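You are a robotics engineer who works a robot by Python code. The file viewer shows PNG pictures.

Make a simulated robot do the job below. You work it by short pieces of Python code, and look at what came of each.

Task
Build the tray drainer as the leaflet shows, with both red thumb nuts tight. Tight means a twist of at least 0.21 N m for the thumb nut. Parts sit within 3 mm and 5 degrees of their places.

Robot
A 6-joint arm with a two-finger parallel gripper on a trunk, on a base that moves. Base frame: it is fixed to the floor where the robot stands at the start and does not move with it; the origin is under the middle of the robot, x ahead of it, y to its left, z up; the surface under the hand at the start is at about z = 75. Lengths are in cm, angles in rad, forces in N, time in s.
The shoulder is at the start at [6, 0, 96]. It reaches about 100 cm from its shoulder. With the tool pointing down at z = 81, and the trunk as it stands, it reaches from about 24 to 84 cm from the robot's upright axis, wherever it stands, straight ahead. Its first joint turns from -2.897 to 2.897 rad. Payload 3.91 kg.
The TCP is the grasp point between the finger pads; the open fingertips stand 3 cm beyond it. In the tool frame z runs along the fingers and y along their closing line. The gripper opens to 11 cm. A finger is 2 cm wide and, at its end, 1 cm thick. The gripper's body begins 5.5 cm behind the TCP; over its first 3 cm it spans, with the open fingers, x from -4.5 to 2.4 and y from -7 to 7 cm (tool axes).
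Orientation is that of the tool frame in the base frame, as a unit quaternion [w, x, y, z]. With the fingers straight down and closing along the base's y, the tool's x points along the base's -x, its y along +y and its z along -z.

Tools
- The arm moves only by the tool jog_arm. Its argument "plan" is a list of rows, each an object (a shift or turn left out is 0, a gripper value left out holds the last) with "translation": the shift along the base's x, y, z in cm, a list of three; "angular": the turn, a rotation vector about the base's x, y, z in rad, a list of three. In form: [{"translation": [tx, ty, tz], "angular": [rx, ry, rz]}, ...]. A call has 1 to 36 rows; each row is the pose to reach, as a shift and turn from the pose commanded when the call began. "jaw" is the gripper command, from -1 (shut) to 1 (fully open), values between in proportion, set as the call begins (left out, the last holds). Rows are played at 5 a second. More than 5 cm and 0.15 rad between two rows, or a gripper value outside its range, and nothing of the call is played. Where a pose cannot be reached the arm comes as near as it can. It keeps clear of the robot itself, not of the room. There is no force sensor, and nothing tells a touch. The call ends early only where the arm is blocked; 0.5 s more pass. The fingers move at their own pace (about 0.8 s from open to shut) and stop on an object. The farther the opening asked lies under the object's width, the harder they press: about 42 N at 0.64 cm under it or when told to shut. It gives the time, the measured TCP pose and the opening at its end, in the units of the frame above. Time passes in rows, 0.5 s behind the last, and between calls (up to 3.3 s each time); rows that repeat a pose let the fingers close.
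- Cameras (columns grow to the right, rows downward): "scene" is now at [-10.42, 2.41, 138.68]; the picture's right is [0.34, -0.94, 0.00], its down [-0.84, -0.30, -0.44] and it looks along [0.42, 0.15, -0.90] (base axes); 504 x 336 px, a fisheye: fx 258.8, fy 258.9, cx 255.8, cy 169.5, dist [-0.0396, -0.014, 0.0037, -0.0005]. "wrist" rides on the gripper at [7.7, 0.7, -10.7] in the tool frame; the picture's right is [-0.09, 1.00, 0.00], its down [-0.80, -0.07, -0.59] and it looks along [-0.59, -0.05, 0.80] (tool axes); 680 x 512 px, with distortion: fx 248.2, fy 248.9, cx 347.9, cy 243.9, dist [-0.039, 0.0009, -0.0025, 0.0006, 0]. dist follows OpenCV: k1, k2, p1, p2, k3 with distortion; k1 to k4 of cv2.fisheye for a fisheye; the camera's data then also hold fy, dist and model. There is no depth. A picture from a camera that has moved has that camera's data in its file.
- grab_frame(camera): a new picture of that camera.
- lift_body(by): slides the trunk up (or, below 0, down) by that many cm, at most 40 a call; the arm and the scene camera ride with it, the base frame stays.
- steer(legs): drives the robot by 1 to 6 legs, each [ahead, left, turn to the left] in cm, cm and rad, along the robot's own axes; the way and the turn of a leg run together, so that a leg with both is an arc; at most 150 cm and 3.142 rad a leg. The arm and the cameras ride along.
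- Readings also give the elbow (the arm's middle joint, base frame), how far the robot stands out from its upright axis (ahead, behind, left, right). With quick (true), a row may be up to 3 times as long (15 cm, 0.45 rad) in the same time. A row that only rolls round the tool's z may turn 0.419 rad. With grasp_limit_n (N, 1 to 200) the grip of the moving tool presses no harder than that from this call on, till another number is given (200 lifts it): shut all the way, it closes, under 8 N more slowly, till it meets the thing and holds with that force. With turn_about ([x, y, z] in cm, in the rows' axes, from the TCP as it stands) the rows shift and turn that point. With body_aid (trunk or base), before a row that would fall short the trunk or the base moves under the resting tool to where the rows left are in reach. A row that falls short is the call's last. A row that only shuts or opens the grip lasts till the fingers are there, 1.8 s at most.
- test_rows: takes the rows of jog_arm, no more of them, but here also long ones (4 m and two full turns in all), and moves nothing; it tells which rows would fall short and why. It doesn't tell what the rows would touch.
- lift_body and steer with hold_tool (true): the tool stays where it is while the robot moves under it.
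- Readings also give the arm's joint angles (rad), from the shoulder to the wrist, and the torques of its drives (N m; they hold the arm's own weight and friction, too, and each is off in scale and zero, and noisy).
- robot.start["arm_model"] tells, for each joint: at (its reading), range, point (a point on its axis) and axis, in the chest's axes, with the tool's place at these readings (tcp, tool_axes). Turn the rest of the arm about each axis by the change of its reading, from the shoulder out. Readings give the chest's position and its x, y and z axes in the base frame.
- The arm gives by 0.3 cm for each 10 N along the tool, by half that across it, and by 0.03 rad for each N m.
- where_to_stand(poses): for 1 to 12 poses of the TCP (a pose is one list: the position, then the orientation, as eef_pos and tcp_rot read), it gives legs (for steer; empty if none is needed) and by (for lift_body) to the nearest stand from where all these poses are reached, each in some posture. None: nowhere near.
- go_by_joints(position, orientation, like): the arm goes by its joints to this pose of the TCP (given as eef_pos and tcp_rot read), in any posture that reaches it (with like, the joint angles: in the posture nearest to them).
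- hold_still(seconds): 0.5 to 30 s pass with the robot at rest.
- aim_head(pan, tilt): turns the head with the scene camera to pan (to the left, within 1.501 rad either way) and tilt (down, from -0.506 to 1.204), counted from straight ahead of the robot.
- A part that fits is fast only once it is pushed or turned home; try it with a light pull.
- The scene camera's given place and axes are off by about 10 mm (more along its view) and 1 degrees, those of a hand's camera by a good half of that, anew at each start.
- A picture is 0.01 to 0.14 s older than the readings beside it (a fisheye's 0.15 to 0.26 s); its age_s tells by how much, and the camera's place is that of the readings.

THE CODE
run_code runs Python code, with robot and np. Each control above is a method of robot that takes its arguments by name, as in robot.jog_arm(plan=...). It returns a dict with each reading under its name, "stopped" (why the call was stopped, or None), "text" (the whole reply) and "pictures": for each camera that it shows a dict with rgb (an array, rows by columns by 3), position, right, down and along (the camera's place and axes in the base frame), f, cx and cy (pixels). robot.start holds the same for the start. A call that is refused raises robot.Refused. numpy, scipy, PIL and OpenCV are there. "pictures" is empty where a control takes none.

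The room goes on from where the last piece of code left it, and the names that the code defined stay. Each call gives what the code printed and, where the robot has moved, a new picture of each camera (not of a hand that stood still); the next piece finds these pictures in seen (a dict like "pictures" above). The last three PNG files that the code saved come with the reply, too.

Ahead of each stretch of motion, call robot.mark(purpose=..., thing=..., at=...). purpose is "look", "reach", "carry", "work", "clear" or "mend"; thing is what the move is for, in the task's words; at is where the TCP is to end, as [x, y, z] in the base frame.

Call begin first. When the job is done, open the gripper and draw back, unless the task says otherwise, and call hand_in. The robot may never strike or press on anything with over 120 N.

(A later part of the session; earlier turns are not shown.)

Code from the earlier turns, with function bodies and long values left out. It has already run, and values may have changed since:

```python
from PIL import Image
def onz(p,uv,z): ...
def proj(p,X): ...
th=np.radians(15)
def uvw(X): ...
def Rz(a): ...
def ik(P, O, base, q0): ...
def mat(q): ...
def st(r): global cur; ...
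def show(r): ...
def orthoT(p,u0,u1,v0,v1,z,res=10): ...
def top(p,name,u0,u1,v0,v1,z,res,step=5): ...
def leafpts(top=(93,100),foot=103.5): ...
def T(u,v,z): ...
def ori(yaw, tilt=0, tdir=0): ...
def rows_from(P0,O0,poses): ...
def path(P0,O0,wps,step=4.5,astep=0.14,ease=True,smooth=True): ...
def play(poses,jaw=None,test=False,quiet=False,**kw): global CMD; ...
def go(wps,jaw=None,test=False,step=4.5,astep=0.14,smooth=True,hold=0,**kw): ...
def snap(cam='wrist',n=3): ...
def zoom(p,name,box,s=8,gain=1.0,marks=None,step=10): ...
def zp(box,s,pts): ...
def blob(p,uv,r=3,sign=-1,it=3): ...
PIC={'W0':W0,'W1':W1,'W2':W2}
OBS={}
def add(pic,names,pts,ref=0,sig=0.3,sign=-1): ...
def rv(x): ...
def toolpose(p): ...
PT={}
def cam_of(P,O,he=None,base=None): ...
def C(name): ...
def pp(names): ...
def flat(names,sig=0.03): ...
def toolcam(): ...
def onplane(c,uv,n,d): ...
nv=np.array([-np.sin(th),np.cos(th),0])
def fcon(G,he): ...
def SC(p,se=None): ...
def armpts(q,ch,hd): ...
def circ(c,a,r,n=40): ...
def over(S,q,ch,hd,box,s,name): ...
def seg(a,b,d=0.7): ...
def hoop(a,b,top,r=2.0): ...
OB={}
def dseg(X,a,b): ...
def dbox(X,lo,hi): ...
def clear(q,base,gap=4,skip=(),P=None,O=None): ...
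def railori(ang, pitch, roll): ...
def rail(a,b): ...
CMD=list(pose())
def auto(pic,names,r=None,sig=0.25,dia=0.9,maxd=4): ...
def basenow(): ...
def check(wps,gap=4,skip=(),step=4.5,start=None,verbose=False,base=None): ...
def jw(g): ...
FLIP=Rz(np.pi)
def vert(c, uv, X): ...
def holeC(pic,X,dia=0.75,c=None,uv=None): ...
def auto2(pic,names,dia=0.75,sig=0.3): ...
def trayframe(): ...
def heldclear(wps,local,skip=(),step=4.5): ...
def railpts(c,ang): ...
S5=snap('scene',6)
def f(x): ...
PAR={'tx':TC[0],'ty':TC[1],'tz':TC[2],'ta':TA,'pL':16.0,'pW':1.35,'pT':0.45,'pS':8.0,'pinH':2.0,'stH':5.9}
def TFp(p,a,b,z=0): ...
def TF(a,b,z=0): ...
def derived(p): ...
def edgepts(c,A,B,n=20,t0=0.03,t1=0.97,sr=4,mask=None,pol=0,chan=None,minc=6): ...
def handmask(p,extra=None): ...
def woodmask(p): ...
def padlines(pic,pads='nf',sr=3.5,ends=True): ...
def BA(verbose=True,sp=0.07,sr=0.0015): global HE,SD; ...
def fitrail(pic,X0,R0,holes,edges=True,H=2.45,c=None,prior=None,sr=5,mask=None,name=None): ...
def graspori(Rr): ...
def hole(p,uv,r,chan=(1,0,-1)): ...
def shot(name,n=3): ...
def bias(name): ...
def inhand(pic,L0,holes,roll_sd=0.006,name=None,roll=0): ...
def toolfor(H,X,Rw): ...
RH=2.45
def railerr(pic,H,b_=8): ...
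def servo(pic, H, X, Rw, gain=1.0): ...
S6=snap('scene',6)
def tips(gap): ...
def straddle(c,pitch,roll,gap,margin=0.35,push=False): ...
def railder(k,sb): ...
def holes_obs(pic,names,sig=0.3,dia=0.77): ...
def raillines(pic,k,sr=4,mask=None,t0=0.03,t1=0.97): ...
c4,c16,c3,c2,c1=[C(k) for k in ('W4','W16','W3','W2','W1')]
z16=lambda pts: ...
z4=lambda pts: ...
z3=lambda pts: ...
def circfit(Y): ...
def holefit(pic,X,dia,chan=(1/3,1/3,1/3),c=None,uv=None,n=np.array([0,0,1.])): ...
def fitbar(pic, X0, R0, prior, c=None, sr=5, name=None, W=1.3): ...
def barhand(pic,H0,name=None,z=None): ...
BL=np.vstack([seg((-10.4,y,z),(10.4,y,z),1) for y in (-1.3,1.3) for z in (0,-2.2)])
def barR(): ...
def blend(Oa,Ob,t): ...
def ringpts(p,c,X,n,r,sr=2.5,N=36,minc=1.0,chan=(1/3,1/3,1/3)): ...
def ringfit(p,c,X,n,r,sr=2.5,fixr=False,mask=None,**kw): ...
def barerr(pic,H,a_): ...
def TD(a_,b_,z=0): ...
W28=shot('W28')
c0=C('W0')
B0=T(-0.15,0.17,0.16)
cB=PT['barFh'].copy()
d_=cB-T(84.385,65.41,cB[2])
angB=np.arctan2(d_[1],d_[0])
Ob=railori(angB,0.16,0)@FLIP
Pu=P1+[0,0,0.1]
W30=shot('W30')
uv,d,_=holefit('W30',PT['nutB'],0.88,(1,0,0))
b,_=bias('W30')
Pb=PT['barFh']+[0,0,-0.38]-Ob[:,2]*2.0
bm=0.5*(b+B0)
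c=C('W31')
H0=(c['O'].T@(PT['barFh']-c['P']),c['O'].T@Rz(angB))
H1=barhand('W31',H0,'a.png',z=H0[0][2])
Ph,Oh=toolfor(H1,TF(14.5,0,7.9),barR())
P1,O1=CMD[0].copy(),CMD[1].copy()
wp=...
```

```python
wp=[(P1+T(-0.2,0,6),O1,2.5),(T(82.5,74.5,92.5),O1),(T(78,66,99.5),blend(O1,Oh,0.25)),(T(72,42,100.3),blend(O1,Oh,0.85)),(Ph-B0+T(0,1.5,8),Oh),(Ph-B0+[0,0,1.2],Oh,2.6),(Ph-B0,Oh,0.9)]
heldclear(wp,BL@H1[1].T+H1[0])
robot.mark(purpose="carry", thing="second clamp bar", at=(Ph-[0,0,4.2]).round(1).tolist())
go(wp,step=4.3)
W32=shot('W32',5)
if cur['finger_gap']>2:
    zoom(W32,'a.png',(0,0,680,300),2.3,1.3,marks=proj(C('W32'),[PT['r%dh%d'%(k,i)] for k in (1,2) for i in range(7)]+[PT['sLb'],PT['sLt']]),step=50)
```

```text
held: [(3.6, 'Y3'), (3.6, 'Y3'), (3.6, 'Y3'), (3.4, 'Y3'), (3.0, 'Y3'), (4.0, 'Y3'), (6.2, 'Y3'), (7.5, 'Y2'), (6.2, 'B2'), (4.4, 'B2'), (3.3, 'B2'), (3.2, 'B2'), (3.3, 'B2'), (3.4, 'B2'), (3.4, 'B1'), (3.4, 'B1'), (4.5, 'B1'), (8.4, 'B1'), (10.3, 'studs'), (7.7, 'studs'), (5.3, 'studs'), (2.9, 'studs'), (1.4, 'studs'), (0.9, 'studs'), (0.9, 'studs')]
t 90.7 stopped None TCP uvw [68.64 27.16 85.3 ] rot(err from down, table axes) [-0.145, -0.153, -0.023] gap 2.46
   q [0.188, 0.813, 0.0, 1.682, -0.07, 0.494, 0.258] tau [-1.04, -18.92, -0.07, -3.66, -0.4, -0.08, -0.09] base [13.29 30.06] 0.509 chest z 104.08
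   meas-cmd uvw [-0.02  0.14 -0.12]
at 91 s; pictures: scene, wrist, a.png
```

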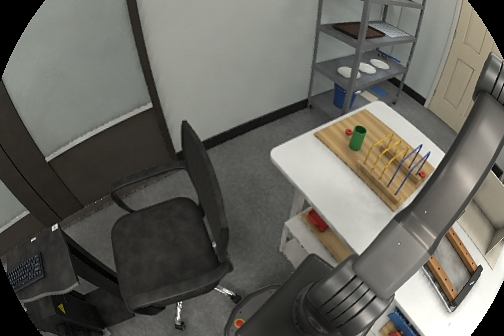

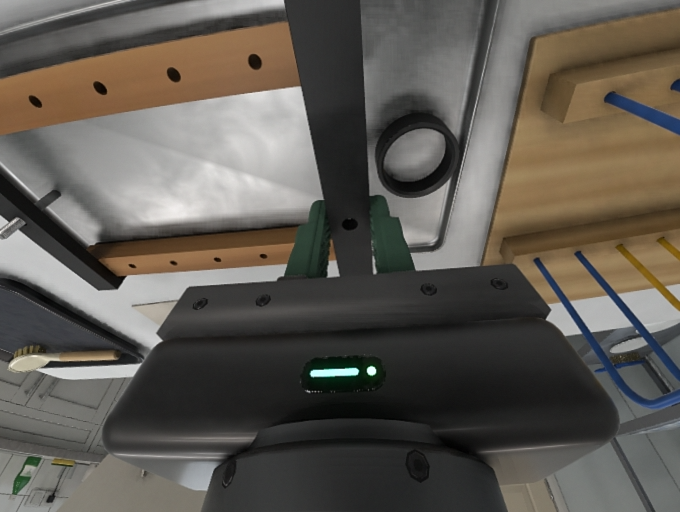

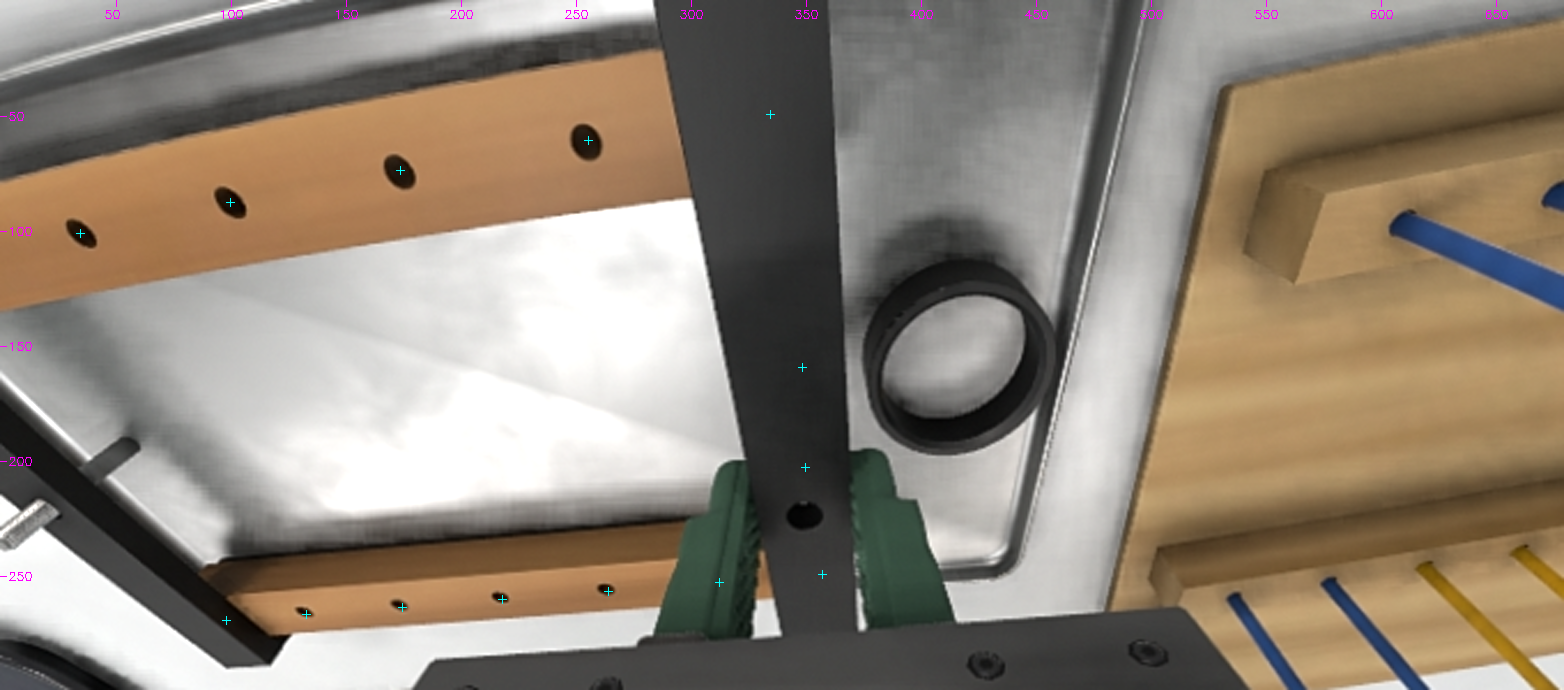

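```python
holes_obs('W32','r1h1 r1h2 r1h3 r1h4 r2h2 r2h3 r2h4 r2h5')
E=np.vstack([raillines('W32','r1',t0=0.15,t1=0.7),raillines('W32','r2',t0=0.3,t1=0.85)])
BA('W32'); b,r_=bias('W32')
X,r,u=ringfit(W32,toolcam(),H1[0],H1[1][:,2],0.48); print(X.round(3).tolist(),r,len(u))
H2=barhand('W32',H1,z=H1[0][2])
barerr('W32',H1,14.5)
zoom(W32,'a.png',(365,100,475,210),10,2.5)
```

```text
r1h1 [-1.2 -0.9] 0.86; r1h2 [-1.2 -0.8] 0.86; r1h3 [-1.1 -0.6] 0.82; r1h4 [-1.3 -0.6] 0.8; r2h2 [0.5 0.4] 0.76; r2h3 [0.1 0.5] 0.75; r2h4 [-0.4  0.7] 0.75; r2h5 [-1.  1.] 0.75; 
HE [0.2211, -0.0035, -0.7756, -0.0009, 0.0021, 0.0082] cost 69.1 DS {0: array([0.  , 0.12, 0.01]), 1: array([-0.  ,  0.03, -0.01])}
tray uvw [66.97 12.76 76.05] yaw -0.1357 {'tx': (61.385, 0.029), 'ty': (29.663, 0.037), 'tz': (76.055, 0.051), 'ta': (1.697, 0.001), 'pL': (15.981, 0.018), 'pW': (1.296, 0.004), 'pT': (0.579, 0.012), 'pS': (8.0, 0.007), 'pinH': (1.909, 0.069), 'stH': (5.641, 0.133), 'r1a': (-0.004, 0.036), 'r1b': (-0.043, 0.025), 'r1t': (-0.0, 0.001), 'r1z': (2.447, 0.032), 'r2a': (0.004, 0.037), 'r2b': (0.05, 0.028), 'r2t': (-0.001, 0.001), 'r2z': (2.427, 0.037)}
W32 rms 0.15 dp [-0.03, 0.12, 0.11] [0.0001, -0.0006, 0.0013] [] [('r1Rb', 'r1Lb', 50, -0.24, 0.06), ('r2Rb', 'r2Lb', 50, -0.12, 0.08)]
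W32 true-cmd uvw [-0.04  0.23  0.09] rot [-0.0018, 0.0023, 0.0006]
[-0.18, 0.007, 1.689] 0.4845078453775747 36
barfit rms 0.28 dia 0.96 [25, 19] sd [0.027, 0.0088, 0.0359, 0.005, 0.0042, 0.0015]
in hand [-0.184, 0.009, 1.711] axis [-0.9876, 0.0037, 0.1567] up [-0.1567, -0.0005, -0.9876]
 hole along 0.074 across 0.099 underside over rails 4.01 yaw 0.0007 pitch -0.0020 roll -0.0021
at 91 s; pictures: a.png
```

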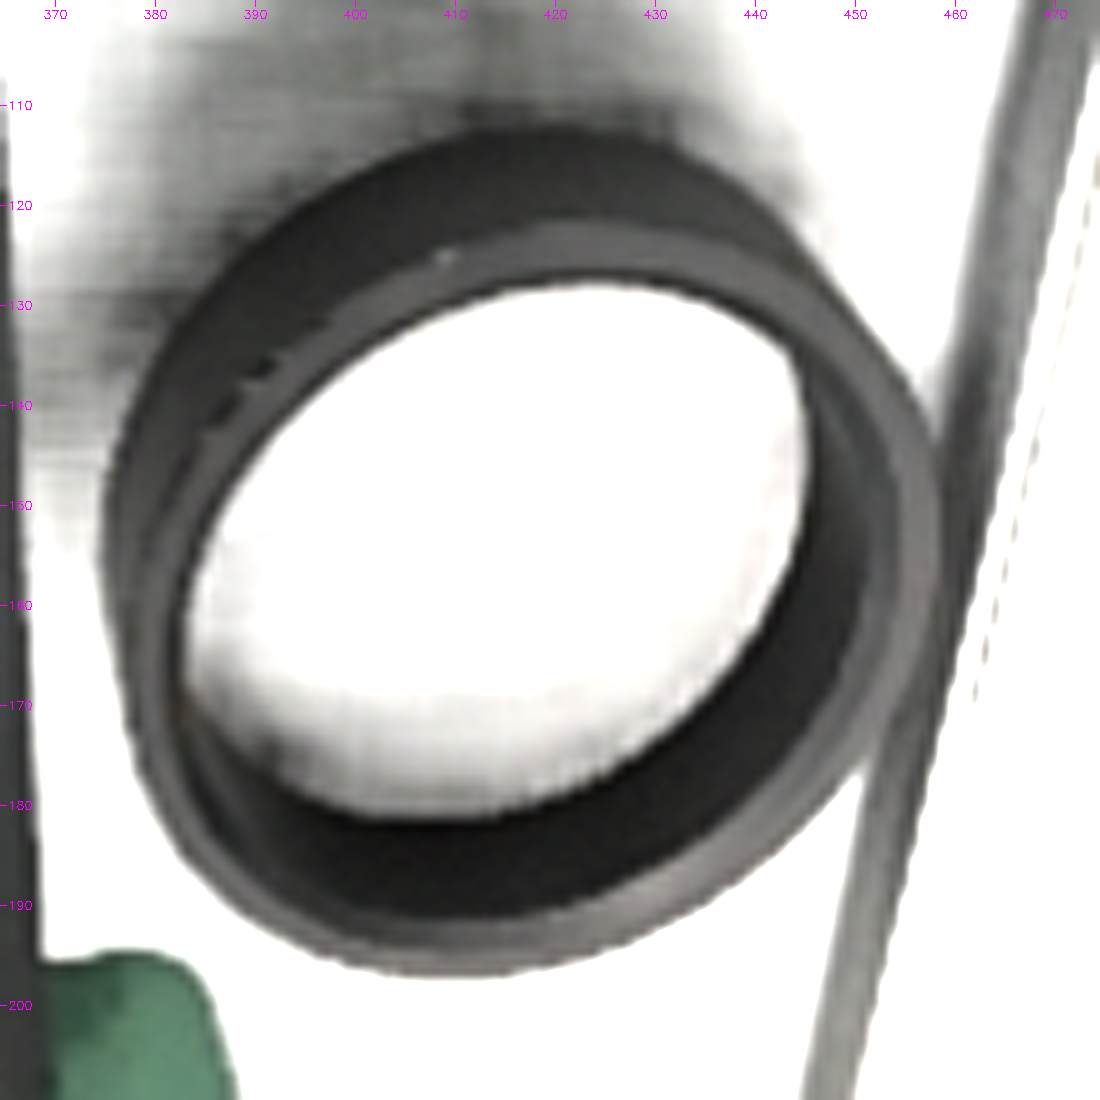

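```python
c=C('W32')
zr=lambda pts: zp((365,100),10,pts)
X,r,e=circfit(onz(c,zr([(102,540),(130,410),(230,260),(400,155),(540,127),(680,150),(780,215)]),PAR['tz']-PAR['pT'])); print('ring foot',uvw(X),r,e)
for z in (77.4,77.7,78.0):
    X2,r2,e=circfit(onz(c,zr([(942,540),(915,680),(850,780),(700,905),(450,978),(260,920),(150,800),(600,222),(800,275)]),z)); print(z,uvw(X2),r2,e)
X3,r3,e=circfit(onz(c,zr([(808,440),(780,580),(690,710),(560,795),(420,820),(300,800)]),PAR['tz']-PAR['pT'])); print('ring inner foot',uvw(X3),r3,e)
H1=(np.array([-0.18,0.008,1.695]),H2[1])
P1,O1=CMD[0].copy(),CMD[1].copy()
go([(P1+TD(-0.04,-0.06,-0.5),O1,0.5),(P1+TD(-0.04,-0.06,-1.5),O1,0.5)])
W33=shot('W33'); holes_obs('W33','r1h2 r1h3 r2h3 r2h4 r2h5'); BA('W33'); b,_=bias('W33'); barerr('W33',H1,14.5)
if b[2]<0.33:
    robot.mark(purpose="work", thing="second clamp bar", at=(CMD[0]-[0,0,2.6]).round(1).tolist())
    go([(CMD[0]+TD(0,0,-2.95),O1,0.6)])
    W34=shot('W34'); holes_obs('W34','r2h3 r2h4 r2h5'); BA('W34'); b,_=bias('W34'); barerr('W34',H1,14.5)
```

```text
ring foot [[69.66 32.65 75.48]] 3.1843371676706447 0.01940491327771321
77.4 [[69.7  32.68 77.4 ]] 3.178590660741563 0.04691306949787144
77.7 [[69.53 32.63 77.7 ]] 3.1261670173191702 0.04613934481507087
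78.0 [[69.35 32.57 78.  ]] 3.073743373896122 0.045365620126178285
ring inner foot [[69.71 32.63 75.48]] 2.767971643127098 0.02497447986883694
t 92.0 stopped None TCP uvw [68.47 27.19 84.05] rot(err from down, table axes) [-0.143, -0.153, -0.023] gap 2.46
   q [0.187, 0.841, 0.0, 1.689, -0.075, 0.459, 0.265] tau [-0.18, -19.89, 0.21, -3.15, -0.31, -0.19, -0.06] base [13.29 30.06] 0.509 chest z 104.08
   meas-cmd uvw [-0.12  0.21  0.13]
r1h2 [-1.4  0.1] 0.84; r1h3 [-1.4  0.2] 0.84; r2h3 [-2.   0.6] 0.76; r2h4 [-2.4  0.5] 0.76; r2h5 [-2.6  0.6] 0.75; 
HE [0.2269, 0.0015, -0.7845, -0.0009, 0.0021, 0.0083] cost 70.8 DS {0: array([0.  , 0.11, 0.01]), 1: array([-0.01,  0.02, -0.01])}
tray uvw [66.96 12.76 76.06] yaw -0.1358 {'tx': (61.381, 0.029), 'ty': (29.653, 0.037), 'tz': (76.065, 0.05), 'ta': (1.697, 0.001), 'pL': (15.982, 0.018), 'pW': (1.296, 0.004), 'pT': (0.579, 0.012), 'pS': (8.0, 0.007), 'pinH': (1.909, 0.069), 'stH': (5.641, 0.133), 'r1a': (-0.009, 0.036), 'r1b': (-0.046, 0.025), 'r1t': (-0.0, 0.001), 'r1z': (2.448, 0.032), 'r2a': (-0.002, 0.037), 'r2b': (0.053, 0.028), 'r2t': (-0.001, 0.001), 'r2z': (2.428, 0.036)}
W33 rms 0.06 dp [-0.02, 0.12, -0.0] [0.0001, -0.0, 0.0001] [] []
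W33 true-cmd uvw [-0.14  0.27  0.15] rot [-0.0006, 0.0028, 0.001]
 hole along 0.071 across -0.055 underside over rails 2.55 yaw -0.0005 pitch -0.0027 roll -0.0007
t 93.4 stopped None TCP uvw [68.42 27.17 81.29] rot(err from down, table axes) [-0.143, -0.155, -0.022] gap 2.46
   q [0.188, 0.904, 0.0, 1.689, -0.082, 0.394, 0.271] tau [-0.39, -16.99, -0.29, -1.62, -0.12, 0.42, -0.1] base [13.3  30.06] 0.509 chest z 104.09
   meas-cmd uvw [-0.17  0.18  0.32]
r2h3 [-1.3  0.2] 0.76; r2h4 [-1.3  0.3] 0.76; r2h5 [-1.3  0.3] 0.75; 
HE [0.2289, 0.0036, -0.7881, -0.0009, 0.0021, 0.0083] cost 71.1 DS {0: array([0.  , 0.11, 0.01]), 1: array([-0.01,  0.02, -0.01])}
tray uvw [66.96 12.75 76.07] yaw -0.1358 {'tx': (61.379, 0.029), 'ty': (29.65, 0.036), 'tz': (76.069, 0.05), 'ta': (1.697, 0.001), 'pL': (15.982, 0.018), 'pW': (1.296, 0.004), 'pT': (0.579, 0.012), 'pS': (8.0, 0.007), 'pinH': (1.909, 0.069), 'stH': (5.641, 0.133), 'r1a': (-0.011, 0.036), 'r1b': (-0.046, 0.025), 'r1t': (0.0, 0.001), 'r1z': (2.45, 0.032), 'r2a': (-0.004, 0.037), 'r2b': (0.053, 0.027), 'r2t': (-0.0, 0.001), 'r2z': (2.43, 0.035)}
W34 rms 0.03 dp [-0.0, 0.04, -0.02] [0.0001, -0.0001, 0.0001] [] []
W34 true-cmd uvw [-0.15  0.2   0.32] rot [0.0001, 0.0005, 0.0005]
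 hole along 0.001 across -0.044 underside over rails -0.23 yaw -0.0010 pitch -0.0005 roll 0.0003
at 93 s; pictures: scene, wrist
```

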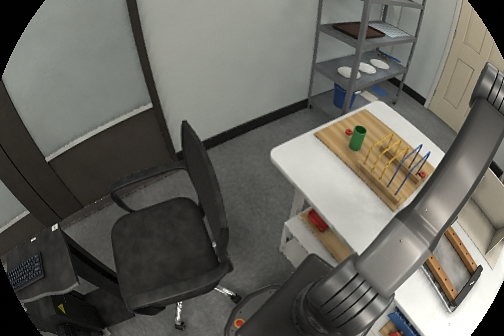

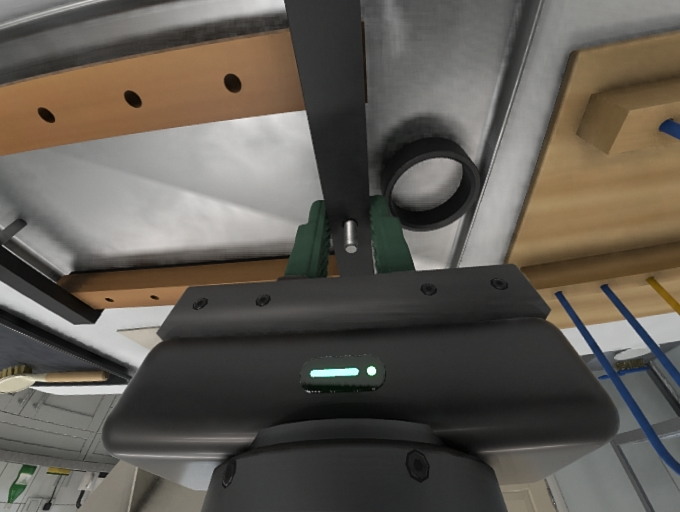

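```python
c=C('W32'); zz=lambda pts: zp((0,0),2.3,pts)
add('W32','B1n B1f B2f Y1f Y2f',zz([(1406,224),(1235,599),(1329,584),(1426,569),(1521,554)]),0,0.8)
add('W3','B1f B2f Y1f Y2f Y3f',zp((280,100),9,[(995,1188),(753,1198),(514,1208),(278,1220),(50,1231)]),0,0.6)
BA(False); pp('B1n B2n Y1n B1f B2f Y1f Y2f Y3f nutAh nutB')
c=C('W32'); vb=uvw(PT['B1f'])[0,1]
print(uvw(onplane(c,[(538,260),(590,343),(620,387),(640,401),(670,400)],nv,vb)))
OB['bar2']=(BL@barR().T+TF(14.5,0,RH+1.15),0)
OB['B1']=(hoop(PT['B1n'],PT['B1f'],92.8),0.3); OB['B2']=(hoop(PT['B2n'],PT['B2f'],92.8),0.3)
OB['rack']=(np.vstack([seg(T(u,42,78.6),T(u,64,78.6)) for u in (81.6,84.5,65.6,68.4)]),0)
Pn=PT['nutAh']+[0,0,3-1.2]
for yaw in np.arange(-0.2,3.2,0.15):
    O=ori(yaw); q,er=ik(Pn,O,basenow(),[0,1.3,0,.7,0,1.1,-yaw]); print('%.2f'%yaw,q[6].round(2),clear(q,basenow(),4.2,P=Pn,O=O))
g=robot.grab_frame(camera='wrist'); print(g.keys())
zoom(S6,'a.png',(440,190,504,262),14,1.6)
```

```text
HE [0.226, 0.0061, -0.7818, -0.0008, 0.002, 0.0083] cost 72.9 DS {0: array([-0.  ,  0.12,  0.01]), 1: array([-0.01,  0.03, -0.01])}
tray uvw [66.96 12.76 76.06] yaw -0.1358 {'tx': (61.379, 0.028), 'ty': (29.66, 0.035), 'tz': (76.064, 0.049), 'ta': (1.697, 0.001), 'pL': (15.984, 0.018), 'pW': (1.296, 0.004), 'pT': (0.578, 0.012), 'pS': (8.0, 0.007), 'pinH': (1.911, 0.068), 'stH': (5.644, 0.133), 'r1a': (-0.025, 0.034), 'r1b': (-0.048, 0.025), 'r1t': (-0.0, 0.001), 'r1z': (2.448, 0.031), 'r2a': (-0.017, 0.036), 'r2b': (0.059, 0.025), 'r2t': (-0.0, 0.001), 'r2z': (2.426, 0.035)}
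B1n [67.05 44.68 78.8 ] [0.05 0.08 0.08]
B2n [67.1  48.84 78.79] [0.08 0.11 0.08]
Y1n [67.2  53.07 78.8 ] [0.08 0.11 0.08]
B1f [83.08 44.47 78.79] [0.07 0.07 0.07]
B2f [83.17 48.67 78.78] [0.07 0.08 0.07]
Y1f [83.25 52.92 78.79] [0.06 0.07 0.07]
Y2f [83.32 57.12 78.8 ] [0.06 0.08 0.07]
Y3f [83.37 61.28 78.8 ] [0.07 0.08 0.08]
nutAh [88.29 42.85 77.52] [0.04 0.05 0.06]
nutB [77.35 78.1  77.52] [0.05 0.05 0.06]
[[82.85 44.47 78.99]
 [83.46 44.47 87.76]
 [83.32 44.47 91.26]
 [82.25 44.47 92.46]
 [79.74 44.47 92.98]]
-0.20 0.46 [(-2.6, 'B1', 'cam'), (0.4, 'B2', 'cam'), (1.2, 'B1', 'neck')]
-0.05 0.31 [(-2.2, 'B1', 'cam'), (1.2, 'B1', 'neck'), (1.9, 'B2', 'cam')]
0.10 0.16 [(-1.4, 'B1', 'cam'), (1.2, 'B1', 'neck'), (1.9, 'B2', 'body')]
0.25 0.01 [(-0.6, 'B1', 'cam'), (1.2, 'B1', 'neck'), (1.4, 'B2', 'body')]
0.40 -0.14 [(0.0, 'B1', 'cam'), (1.2, 'B1', 'neck'), (1.4, 'B2', 'body')]
0.55 -0.29 [(0.6, 'B1', 'cam'), (0.9, 'B1', 'body'), (1.1, 'rack', 'fing')]
0.70 -0.44 [(0.2, 'B1', 'body'), (0.7, 'rack', 'fing'), (1.1, 'B1', 'cam')]
0.85 -0.59 [(-0.5, 'B1', 'body'), (0.6, 'rack', 'fing'), (1.2, 'B1', 'neck')]
1.00 -0.74 [(-0.7, 'B1', 'body'), (0.3, 'rack', 'fing'), (1.2, 'B1', 'neck')]
1.15 -0.89 [(-0.6, 'B1', 'body'), (0.1, 'rack', 'fing'), (1.1, 'B2', 'body')]
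1.30 -1.04 [(-0.5, 'B1', 'body'), (0.2, 'rack', 'fing'), (0.5, 'B2', 'body')]
1.45 -1.19 [(-0.6, 'B1', 'body'), (0.2, 'rack', 'fing'), (0.4, 'B2', 'body')]
1.60 -1.34 [(-0.8, 'B1', 'body'), (0.2, 'rack', 'fing'), (1.2, 'B1', 'neck')]
1.75 -1.49 [(-1.2, 'B1', 'body'), (0.2, 'rack', 'fing'), (1.2, 'B1', 'neck')]
1.90 -1.64 [(-1.6, 'B1', 'body'), (0.1, 'rack', 'fing'), (1.2, 'B1', 'neck')]
2.05 -1.79 [(-1.0, 'B1', 'body'), (0.2, 'rack', 'fing'), (1.2, 'B1', 'neck')]
2.20 -1.94 [(-0.4, 'B1', 'body'), (0.5, 'rack', 'fing'), (1.2, 'B1', 'neck')]
2.35 -2.09 [(0.0, 'B1', 'body'), (1.1, 'rack', 'fing'), (1.2, 'B1', 'neck')]
2.50 -2.24 [(0.3, 'B1', 'body'), (1.2, 'B1', 'neck'), (1.5, 'rack', 'fing')]
2.65 -2.39 [(0.6, 'B1', 'body'), (1.2, 'B1', 'neck'), (1.9, 'rack', 'fing')]
2.80 -2.54 [(0.7, 'B1', 'body'), (1.2, 'B1', 'neck'), (2.0, 'B2', 'body')]
2.95 -2.69 [(0.6, 'B1', 'body'), (1.2, 'B1', 'neck'), (1.3, 'B2', 'body')]
3.10 -2.84 [(0.5, 'B1', 'body'), (0.6, 'B2', 'body'), (1.2, 'B1', 'neck')]
dict_keys(['stopped', 'text', 'taken', 'pictures'])
at 93 s; pictures: a.png
```

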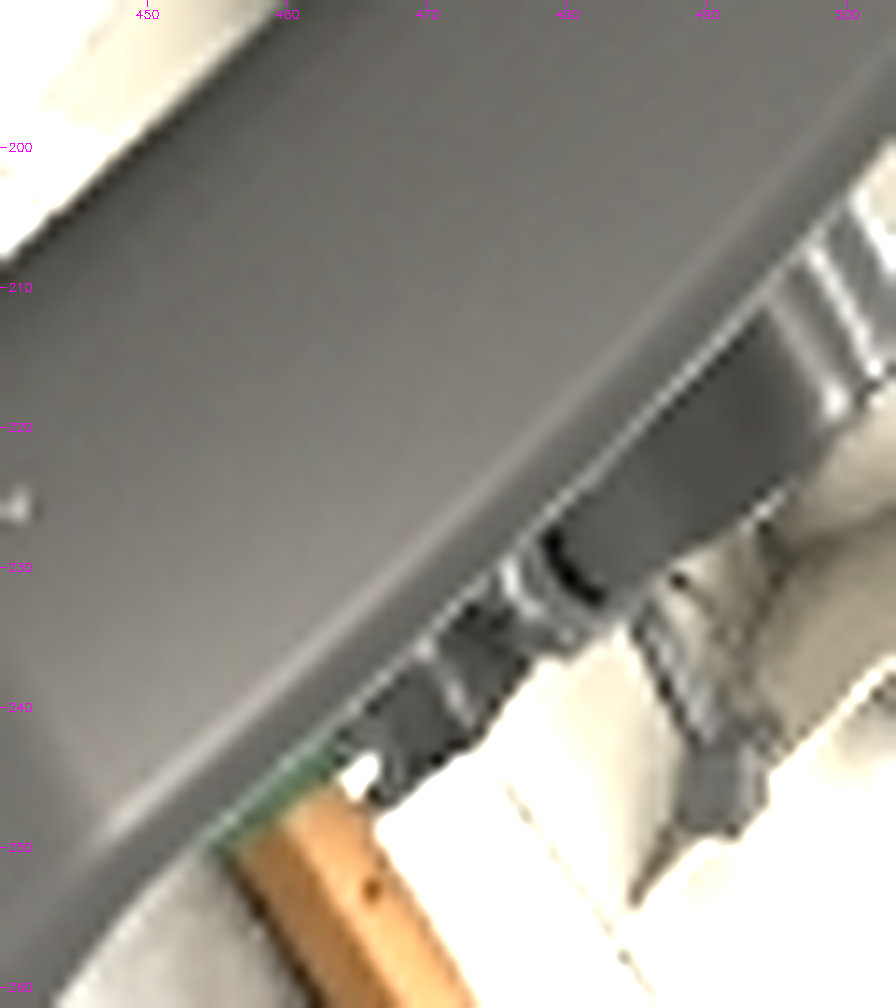

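```python
On=ori(0.52)
P1,O1=CMD[0].copy(),CMD[1].copy(); Pu=P1+[0,0,0.15]
wp=[(Pu+[0,0,4.5],O1,2.5),(T(78,32,89),blend(O1,On,0.6)),(T(87.5,40,88.5),On,3.5),(Pn+[0,0,6]-B0,On,2.5),(Pn+[0,0,3.5]-B0,On,1.5)]
check(wp+[(Pn,On)],4.2,start=(Pu,O1),skip=('bar2','rail1','rail2','studs'))
robot.mark(purpose="clear", thing="second clamp bar", at=Pu.round(1).tolist())
play([(Pu,O1)],jaw=jw(4.2))
W35=shot('W35')
assert cur['finger_gap']>3.9
robot.mark(purpose="reach", thing="first red thumb nut", at=Pn.round(1).tolist())
go(wp)
W36=shot('W36')
zoom(W36,'a.png',(0,0,680,300),2.3,1.3,marks=proj(C('W36'),[PT[k] for k in 'nutAh B1f B2f Y1f Y2f Y3f bdFR'.split()]),step=50)
```

```text
14 rows; ik err 0.00 min elbow 0.75 q end [-0.01  1.3   0.    0.75 -0.    1.1  -0.26] worst (0.5, 'B1', 'cam')
t 94.2 stopped None TCP uvw [68.44 27.11 81.04] rot(err from down, table axes) [-0.145, -0.153, -0.021] gap 4.21
   q [0.19, 0.904, 0.0, 1.689, -0.079, 0.394, 0.267] tau [-0.84, -20.39, -0.05, -2.65, -0.32, -0.14, -0.03] base [13.29 30.06] 0.509 chest z 104.07
   meas-cmd uvw [-0.15  0.13 -0.08]
t 97.3 stopped None TCP uvw [88.44 42.81 82.76] rot(err from down, table axes) [0.52, 0.006, 0.003] gap 4.21
   q [-0.009, 1.236, 0.0, 0.759, 0.003, 1.148, -0.264] tau [-0.51, -28.42, 0.31, -6.35, -0.57, -0.01, -0.08] base [13.29 30.06] 0.509 chest z 104.07
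   meas-cmd uvw [-0.    0.13  0.1 ]
at 97 s; pictures: scene, wrist, a.png
```

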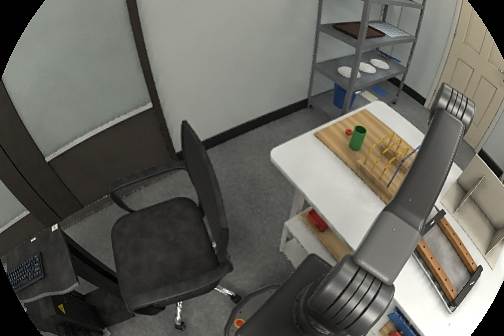

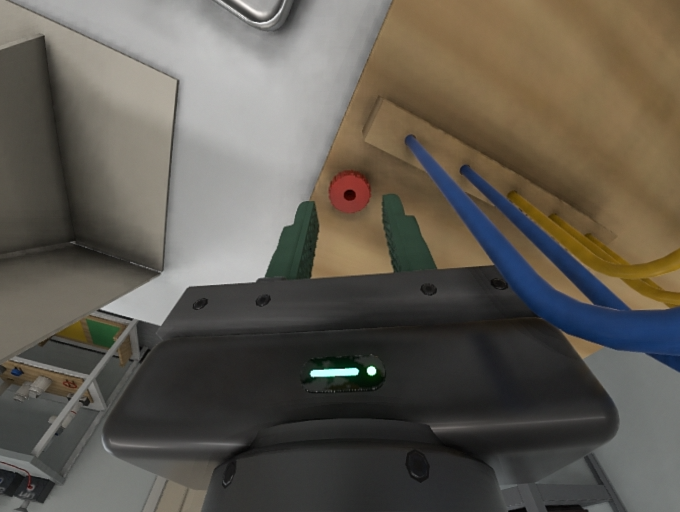

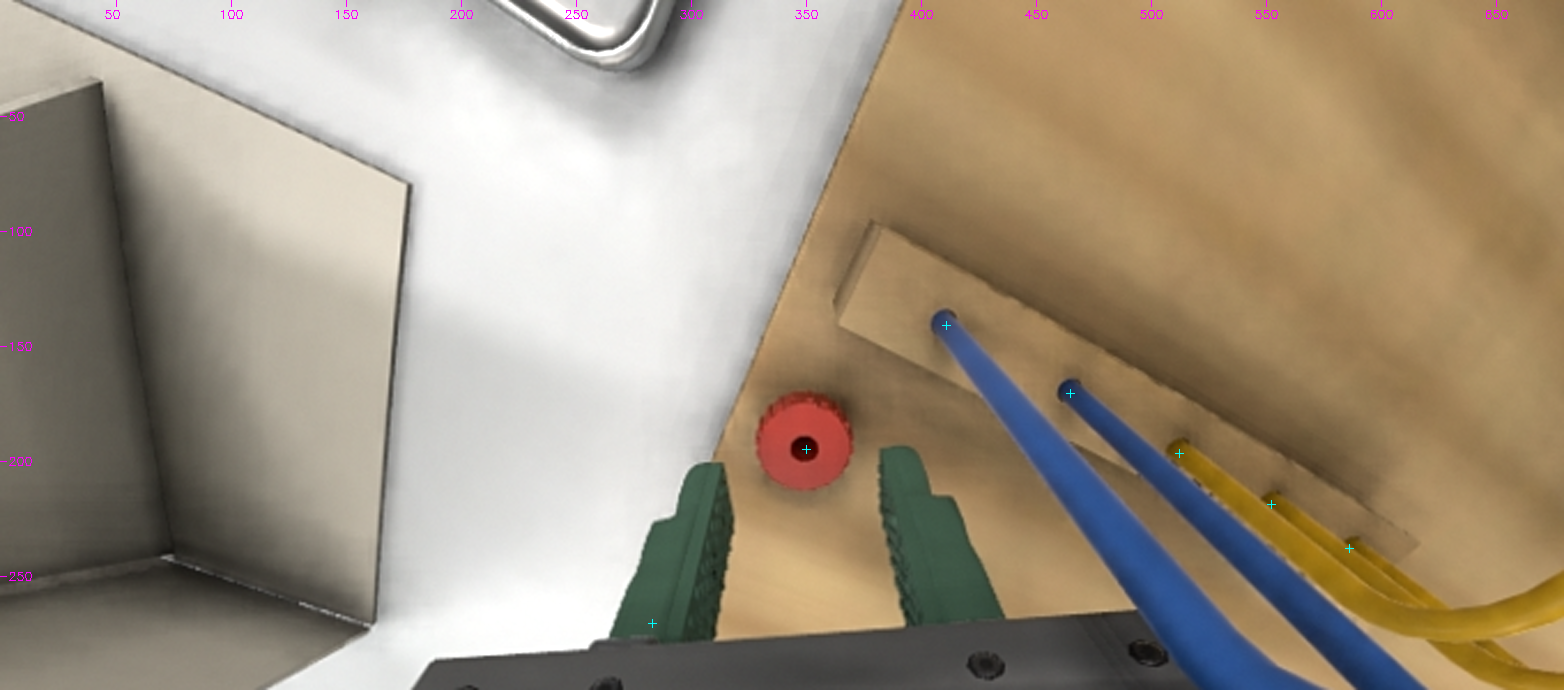

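```python
uv,d,_=holefit('W36',PT['nutAh'],0.88,(1,0,0)); OBS[('W36','nutAh')]=(uv,0.3); print(d)
add('W36','B1f B2f Y1f',zp((0,0),2.3,[(944,321),(1069,390),(1178,450)]),0,0.6)
BA('W36'); b,r_=bias('W36'); pp('nutAh')
Pn=PT['nutAh']+[0,0,3-1.2]; bm=0.6*b+0.4*B0
go([(Pn-bm,On,1.3)])
W37=shot('W37')
def nuthand(pic,z,X0=None):
    tc=toolcam(); tc['rgb']=PIC[pic]['rgb']; X0=np.array([0,0,z]) if X0 is None else X0; n=np.array([0,0,-1.])
    uv,d,X=holefit(pic,X0,0.88,(1,0,0),c=tc,n=n)
    Xo,ro,u=ringfit(PIC[pic],tc,X,n,1.47,3,chan=(1,-0.5,-0.5))
    print(pic,'nut hole in tool',X.round(3).tolist(),'dia %.2f'%d,'rim',Xo.round(3).tolist(),'r %.2f'%ro); return X
c=C('W37'); zt=(c['O'].T@(PT['nutAh']-c['P']))[2]; print(c['O'].T@(PT['nutAh']-c['P']))
X=nuthand('W37',zt)
if abs(X[0])<0.12:
    play([tuple(CMD)]*3,jaw=-1)
    W38=shot('W38'); HN=nuthand('W38',zt)
    a=zoom(W37,None,(290,180,410,280),6,1.5); b_=zoom(W38,None,(290,180,410,280),6,1.5); Image.fromarray(np.hstack([a,b_])).save('a.png')
```

```text
0.8821794416355412
HE [0.2272, 0.0093, -0.7856, -0.0008, 0.002, 0.0084] cost 74.1 DS {0: array([-0.01,  0.11,  0.01]), 1: array([-0.01,  0.03, -0.01])}
tray uvw [66.96 12.76 76.07] yaw -0.1358 {'tx': (61.377, 0.028), 'ty': (29.656, 0.035), 'tz': (76.068, 0.049), 'ta': (1.697, 0.001), 'pL': (15.983, 0.018), 'pW': (1.296, 0.004), 'pT': (0.578, 0.012), 'pS': (8.0, 0.007), 'pinH': (1.911, 0.068), 'stH': (5.644, 0.133), 'r1a': (-0.022, 0.034), 'r1b': (-0.049, 0.025), 'r1t': (-0.0, 0.001), 'r1z': (2.447, 0.031), 'r2a': (-0.014, 0.035), 'r2b': (0.059, 0.025), 'r2t': (-0.0, 0.001), 'r2z': (2.425, 0.035)}
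W36 rms 0.12 dp [-0.0, 0.06, 0.02] [0.0002, 0.0002, -0.0004] [] []
W36 true-cmd uvw [-0.    0.15  0.2 ] rot [0.0024, 0.0068, -0.0011]
nutAh [88.31 42.85 77.53] [0.04 0.04 0.06]
t 98.6 stopped None TCP uvw [88.04 42.92 79.19] rot(err from down, table axes) [0.52, 0.006, 0.001] gap 4.21
   q [-0.01, 1.288, 0.0, 0.763, 0.003, 1.094, -0.262] tau [-0.54, -28.79, -0.06, -6.13, -0.59, 0.02, -0.07] base [13.29 30.06] 0.509 chest z 104.07
   meas-cmd uvw [-0.33  0.23  0.04]
[-0.13 -0.12  1.67]
W37 nut hole in tool [-0.019, -0.071, 1.668] dia 0.88 rim [0.019, -0.079, 1.668] r 1.51
t 99.7 stopped None TCP uvw [88.   42.91 79.16] rot(err from down, table axes) [0.52, 0.008, 0.003] gap 2.8
   q [-0.01, 1.288, 0.0, 0.761, 0.003, 1.098, -0.262] tau [-0.44, -28.99, -0.27, -6.28, -0.53, 0.09, -0.09] base [13.29 30.06] 0.509 chest z 104.07
   meas-cmd uvw [-0.37  0.22  0.01]
W38 nut hole in tool [-0.128, 0.018, 1.668] dia 0.87 rim [-0.124, 0.016, 1.668] r 1.49
at 100 s; pictures: scene, wrist, a.png
```

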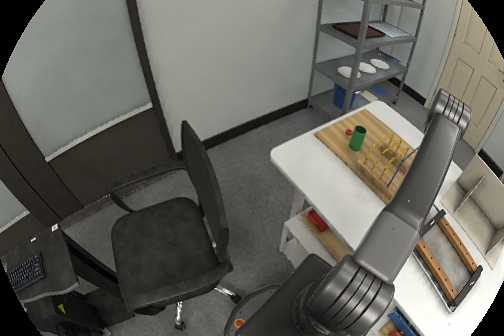

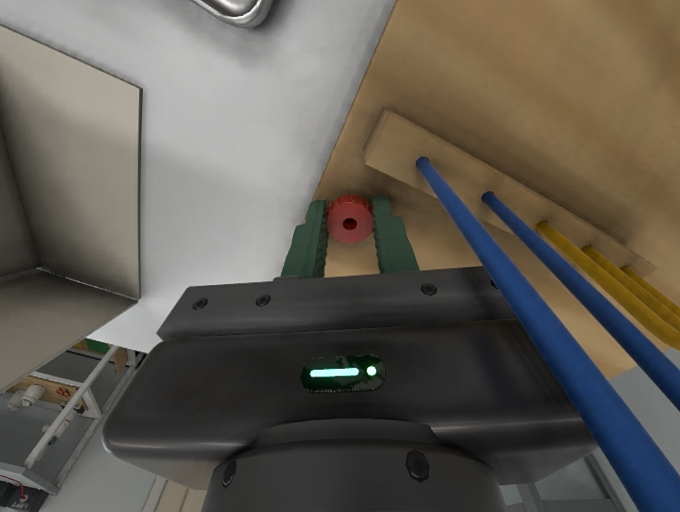

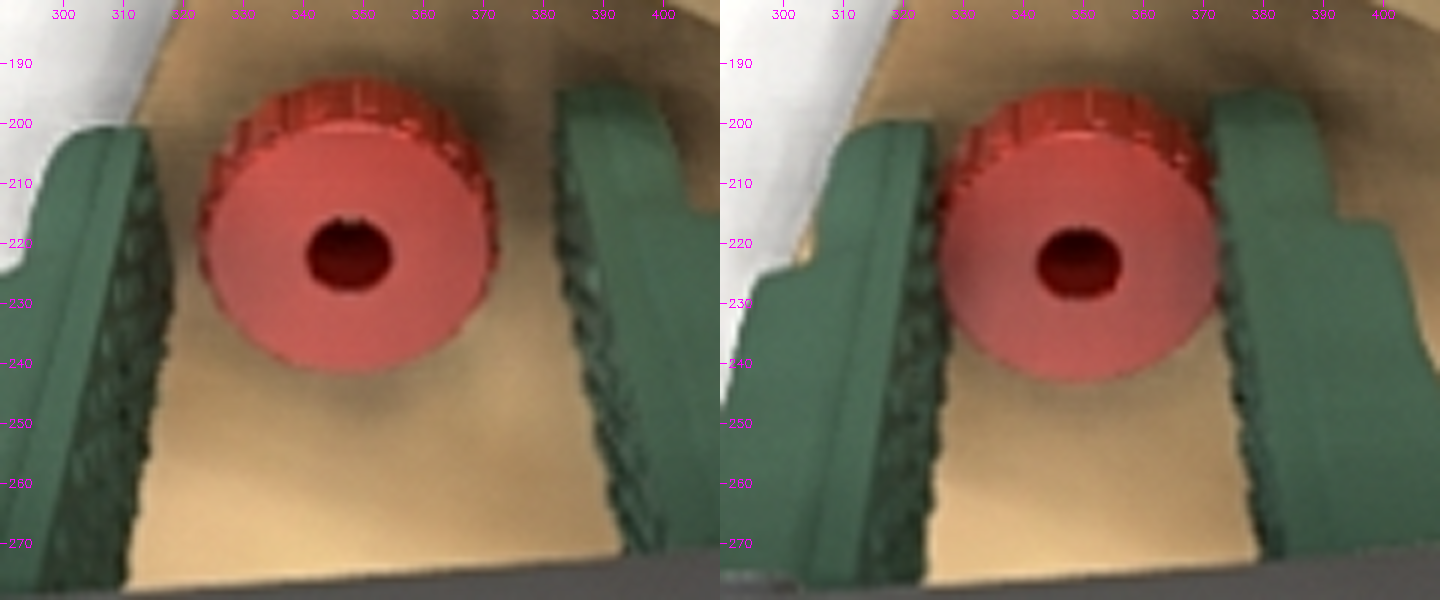

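```python
NH=1.62
ST=81.72
def stud(a_): X=TF(a_,0); X[2]=ST; return X
Oh=ori(2.37); Ph=stud(-14.5)+[0,0,0.9+NH]-Oh@HN
P1,O1=CMD[0].copy(),CMD[1].copy()
wp=[(P1+T(0,-0.5,3),O1,2),(T(85.5,37.5,87),O1,3),(T(77,28,89),blend(O1,Oh,0.25)),(T(68,8,89),blend(O1,Oh,0.8)),(Ph-B0+[0,0,1.2],Oh,3),(Ph-B0,Oh,0.8)]
check(wp,2.8)
robot.mark(purpose="carry", thing="first red thumb nut", at=(Ph-[0,0,1]).round(1).tolist())
go(wp)
W39=shot('W39',5)
if cur['finger_gap']>2:
    nuthand('W39',HN[2],HN)
    zoom(W39,'a.png',(0,0,680,300),2.3,1.3,marks=proj(C('W39'),[PT['r%dh%d'%(k,i)] for k in (1,2) for i in range(7)]+[PT['sRb'],TF(-14.5,0,RH+1.15)]),step=50)
    zoom(W39,'b.png',(290,150,410,260),9,1.4)
```

```text
21 rows; ik err 0.00 min elbow 0.74 q end [ 0.76  0.95  0.    1.31 -0.    0.88 -2.88] worst (-0.5, 'B1', 'body')
t 104.4 stopped None TCP uvw [64.97 -1.91 85.93] rot(err from down, table axes) [2.368, 0.001, -0.002] gap 2.8
   q [0.759, 0.939, 0.0, 1.332, 0.0, 0.867, -2.878] tau [-0.66, -22.6, -0.3, -5.19, -0.4, 0.04, -0.01] base [13.29 30.06] 0.509 chest z 104.09
   meas-cmd uvw [-0.28 -0.06  0.18]
W39 nut hole in tool [-0.127, 0.045, 1.668] dia 0.89 rim [-0.187, 0.02, 1.668] r 1.45
at 104 s; pictures: scene, wrist, a.png, b.png
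```

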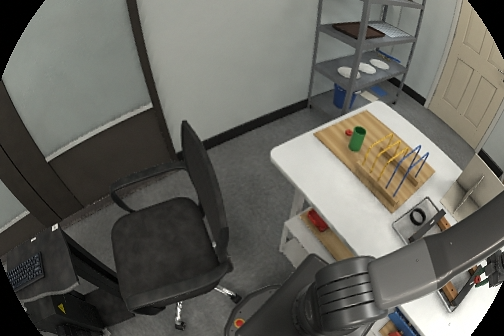

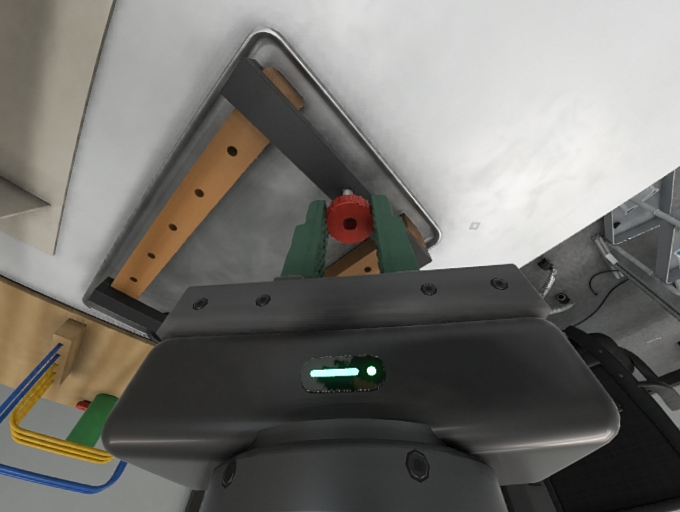

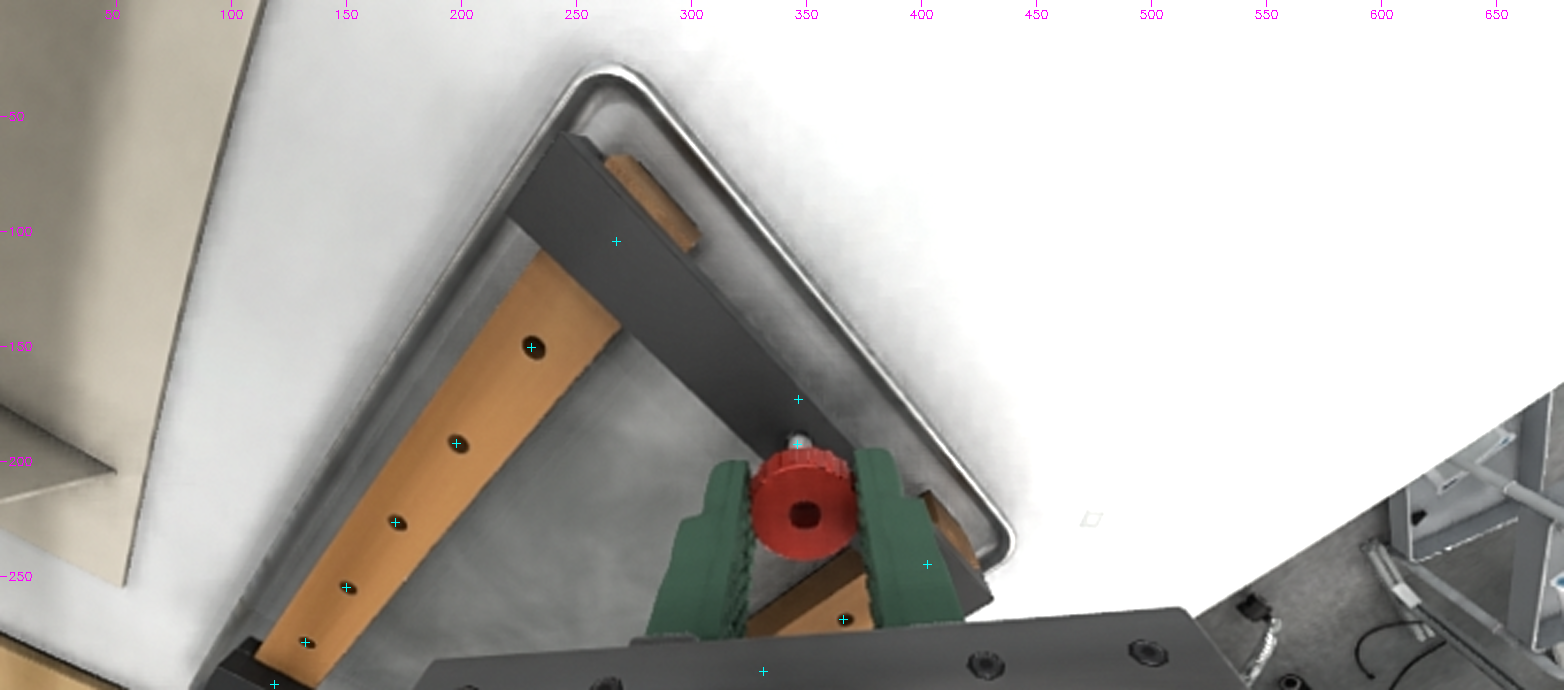

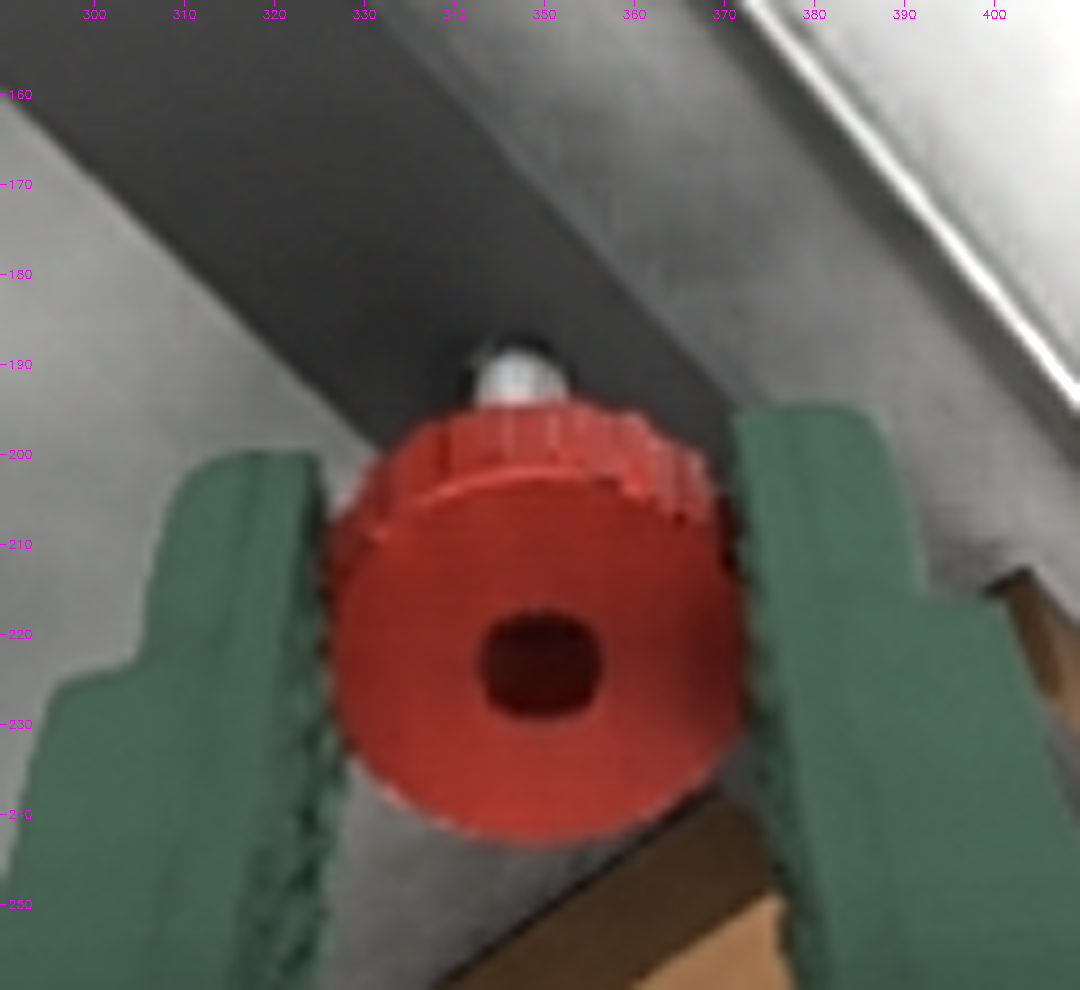

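```python
def check(wps,gap=4,skip=(),step=4.5,start=None,verbose=False,base=None,need=0.3):
    s=start or CMD; ps=path(s[0],s[1],wps,step); q=np.array(cur['joint angles']); worst=[]; qs=[]; em=0; base=base or basenow()
    for P,O in ps:
        q,er=ik(P,O,base,q); qs.append(q); em=max(em,er); w=clear(q,base,gap,skip,P,O)[0]; worst.append(w)
        if verbose: print(uvw(P)[0],q,w)
    qs=np.array(qs); print(len(ps),'rows; ik err %.2f'%em,'min elbow %.2f'%qs[:,3].min(),'q end',qs[-1],'worst',min(worst),'at',uvw(ps[worst.index(min(worst))][0])[0])
    assert em<0.05 and min(worst)[0]>=need,'path not clear'
S9=snap('scene',6)
a=zoom(S5,None,(350,120,440,210),8,1.2); b_=zoom(S9,None,(350,120,440,210),8,1.2); Image.fromarray(np.hstack([a,b_])).save('a.png')
holes_obs('W39','r1h1 r1h2 r1h3 r1h4 r1h5 r2h1'); raillines('W39','r1',t0=0.15,t1=0.85)
add('W39','speck',[(474.3,225.6)],0,0.5)
BA('W39'); b,r_=bias('W39')
def nuterr(pic,H,a_):
    c=C(pic); X=c['P']+c['O']@H; e=np.array([np.cos(PAR['ta']),np.sin(PAR['ta']),0]); n=np.array([e[1],-e[0],0]); Y=X+c['O'][:,2]*NH-stud(a_)
    print(' nut foot along %.3f across %.3f over stud top %.2f; nut top z %.2f; tilt'%(Y@e,Y@n,Y[2],X[2]),uvw(c['O'][:,2])[0,:2].round(4).tolist()); return Y
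HN=np.array([-0.128,0.03,1.668])
nuterr('W39',HN,-14.5)
c=C('W39'); print(proj(c,TF(-14.5,0,RH+1.15)),proj(c,circ(TF(-14.5,0,RH+1.15),np.array([0,0,1.]),0.39)).min(0))
```

```text
r1h1 [1.2 0.1] 0.77; r1h2 [1.  0.2] 0.78; r1h3 [1.  0.2] 0.8; r1h4 [0.9 0.2] 0.81; r1h5 [0.9 0.3] 0.88; r2h1 [0.9 0.4] 0.62; 
HE [0.2294, 0.008, -0.7914, -0.0007, 0.0022, 0.0085] cost 75.9 DS {0: array([-0.01,  0.1 ,  0.01]), 1: array([-0.01,  0.02, -0.  ])}
tray uvw [66.95 12.75 76.07] yaw -0.1360 {'tx': (61.374, 0.028), 'ty': (29.641, 0.033), 'tz': (76.07, 0.048), 'ta': (1.697, 0.001), 'pL': (15.988, 0.017), 'pW': (1.296, 0.004), 'pT': (0.578, 0.011), 'pS': (8.001, 0.007), 'pinH': (1.914, 0.068), 'stH': (5.649, 0.133), 'r1a': (-0.016, 0.032), 'r1b': (-0.05, 0.024), 'r1t': (-0.0, 0.001), 'r1z': (2.448, 0.031), 'r2a': (-0.005, 0.033), 'r2b': (0.057, 0.025), 'r2t': (-0.0, 0.001), 'r2z': (2.43, 0.034)}
W39 rms 0.09 dp [0.05, 0.06, -0.01] [0.0001, -0.0005, -0.0004] [] [('r1Rb', 'r1Lb', 50, -0.08, 0.04)]
W39 true-cmd uvw [-0.2   0.04  0.17] rot [-0.0007, -0.0001, -0.0021]
 nut foot along -0.134 across -0.033 over stud top 0.91; nut top z 84.25; tilt [0.0001, -0.0007]
[[347.63 192.85]] [342.57 188.1 ]
at 104 s; pictures: a.png
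```

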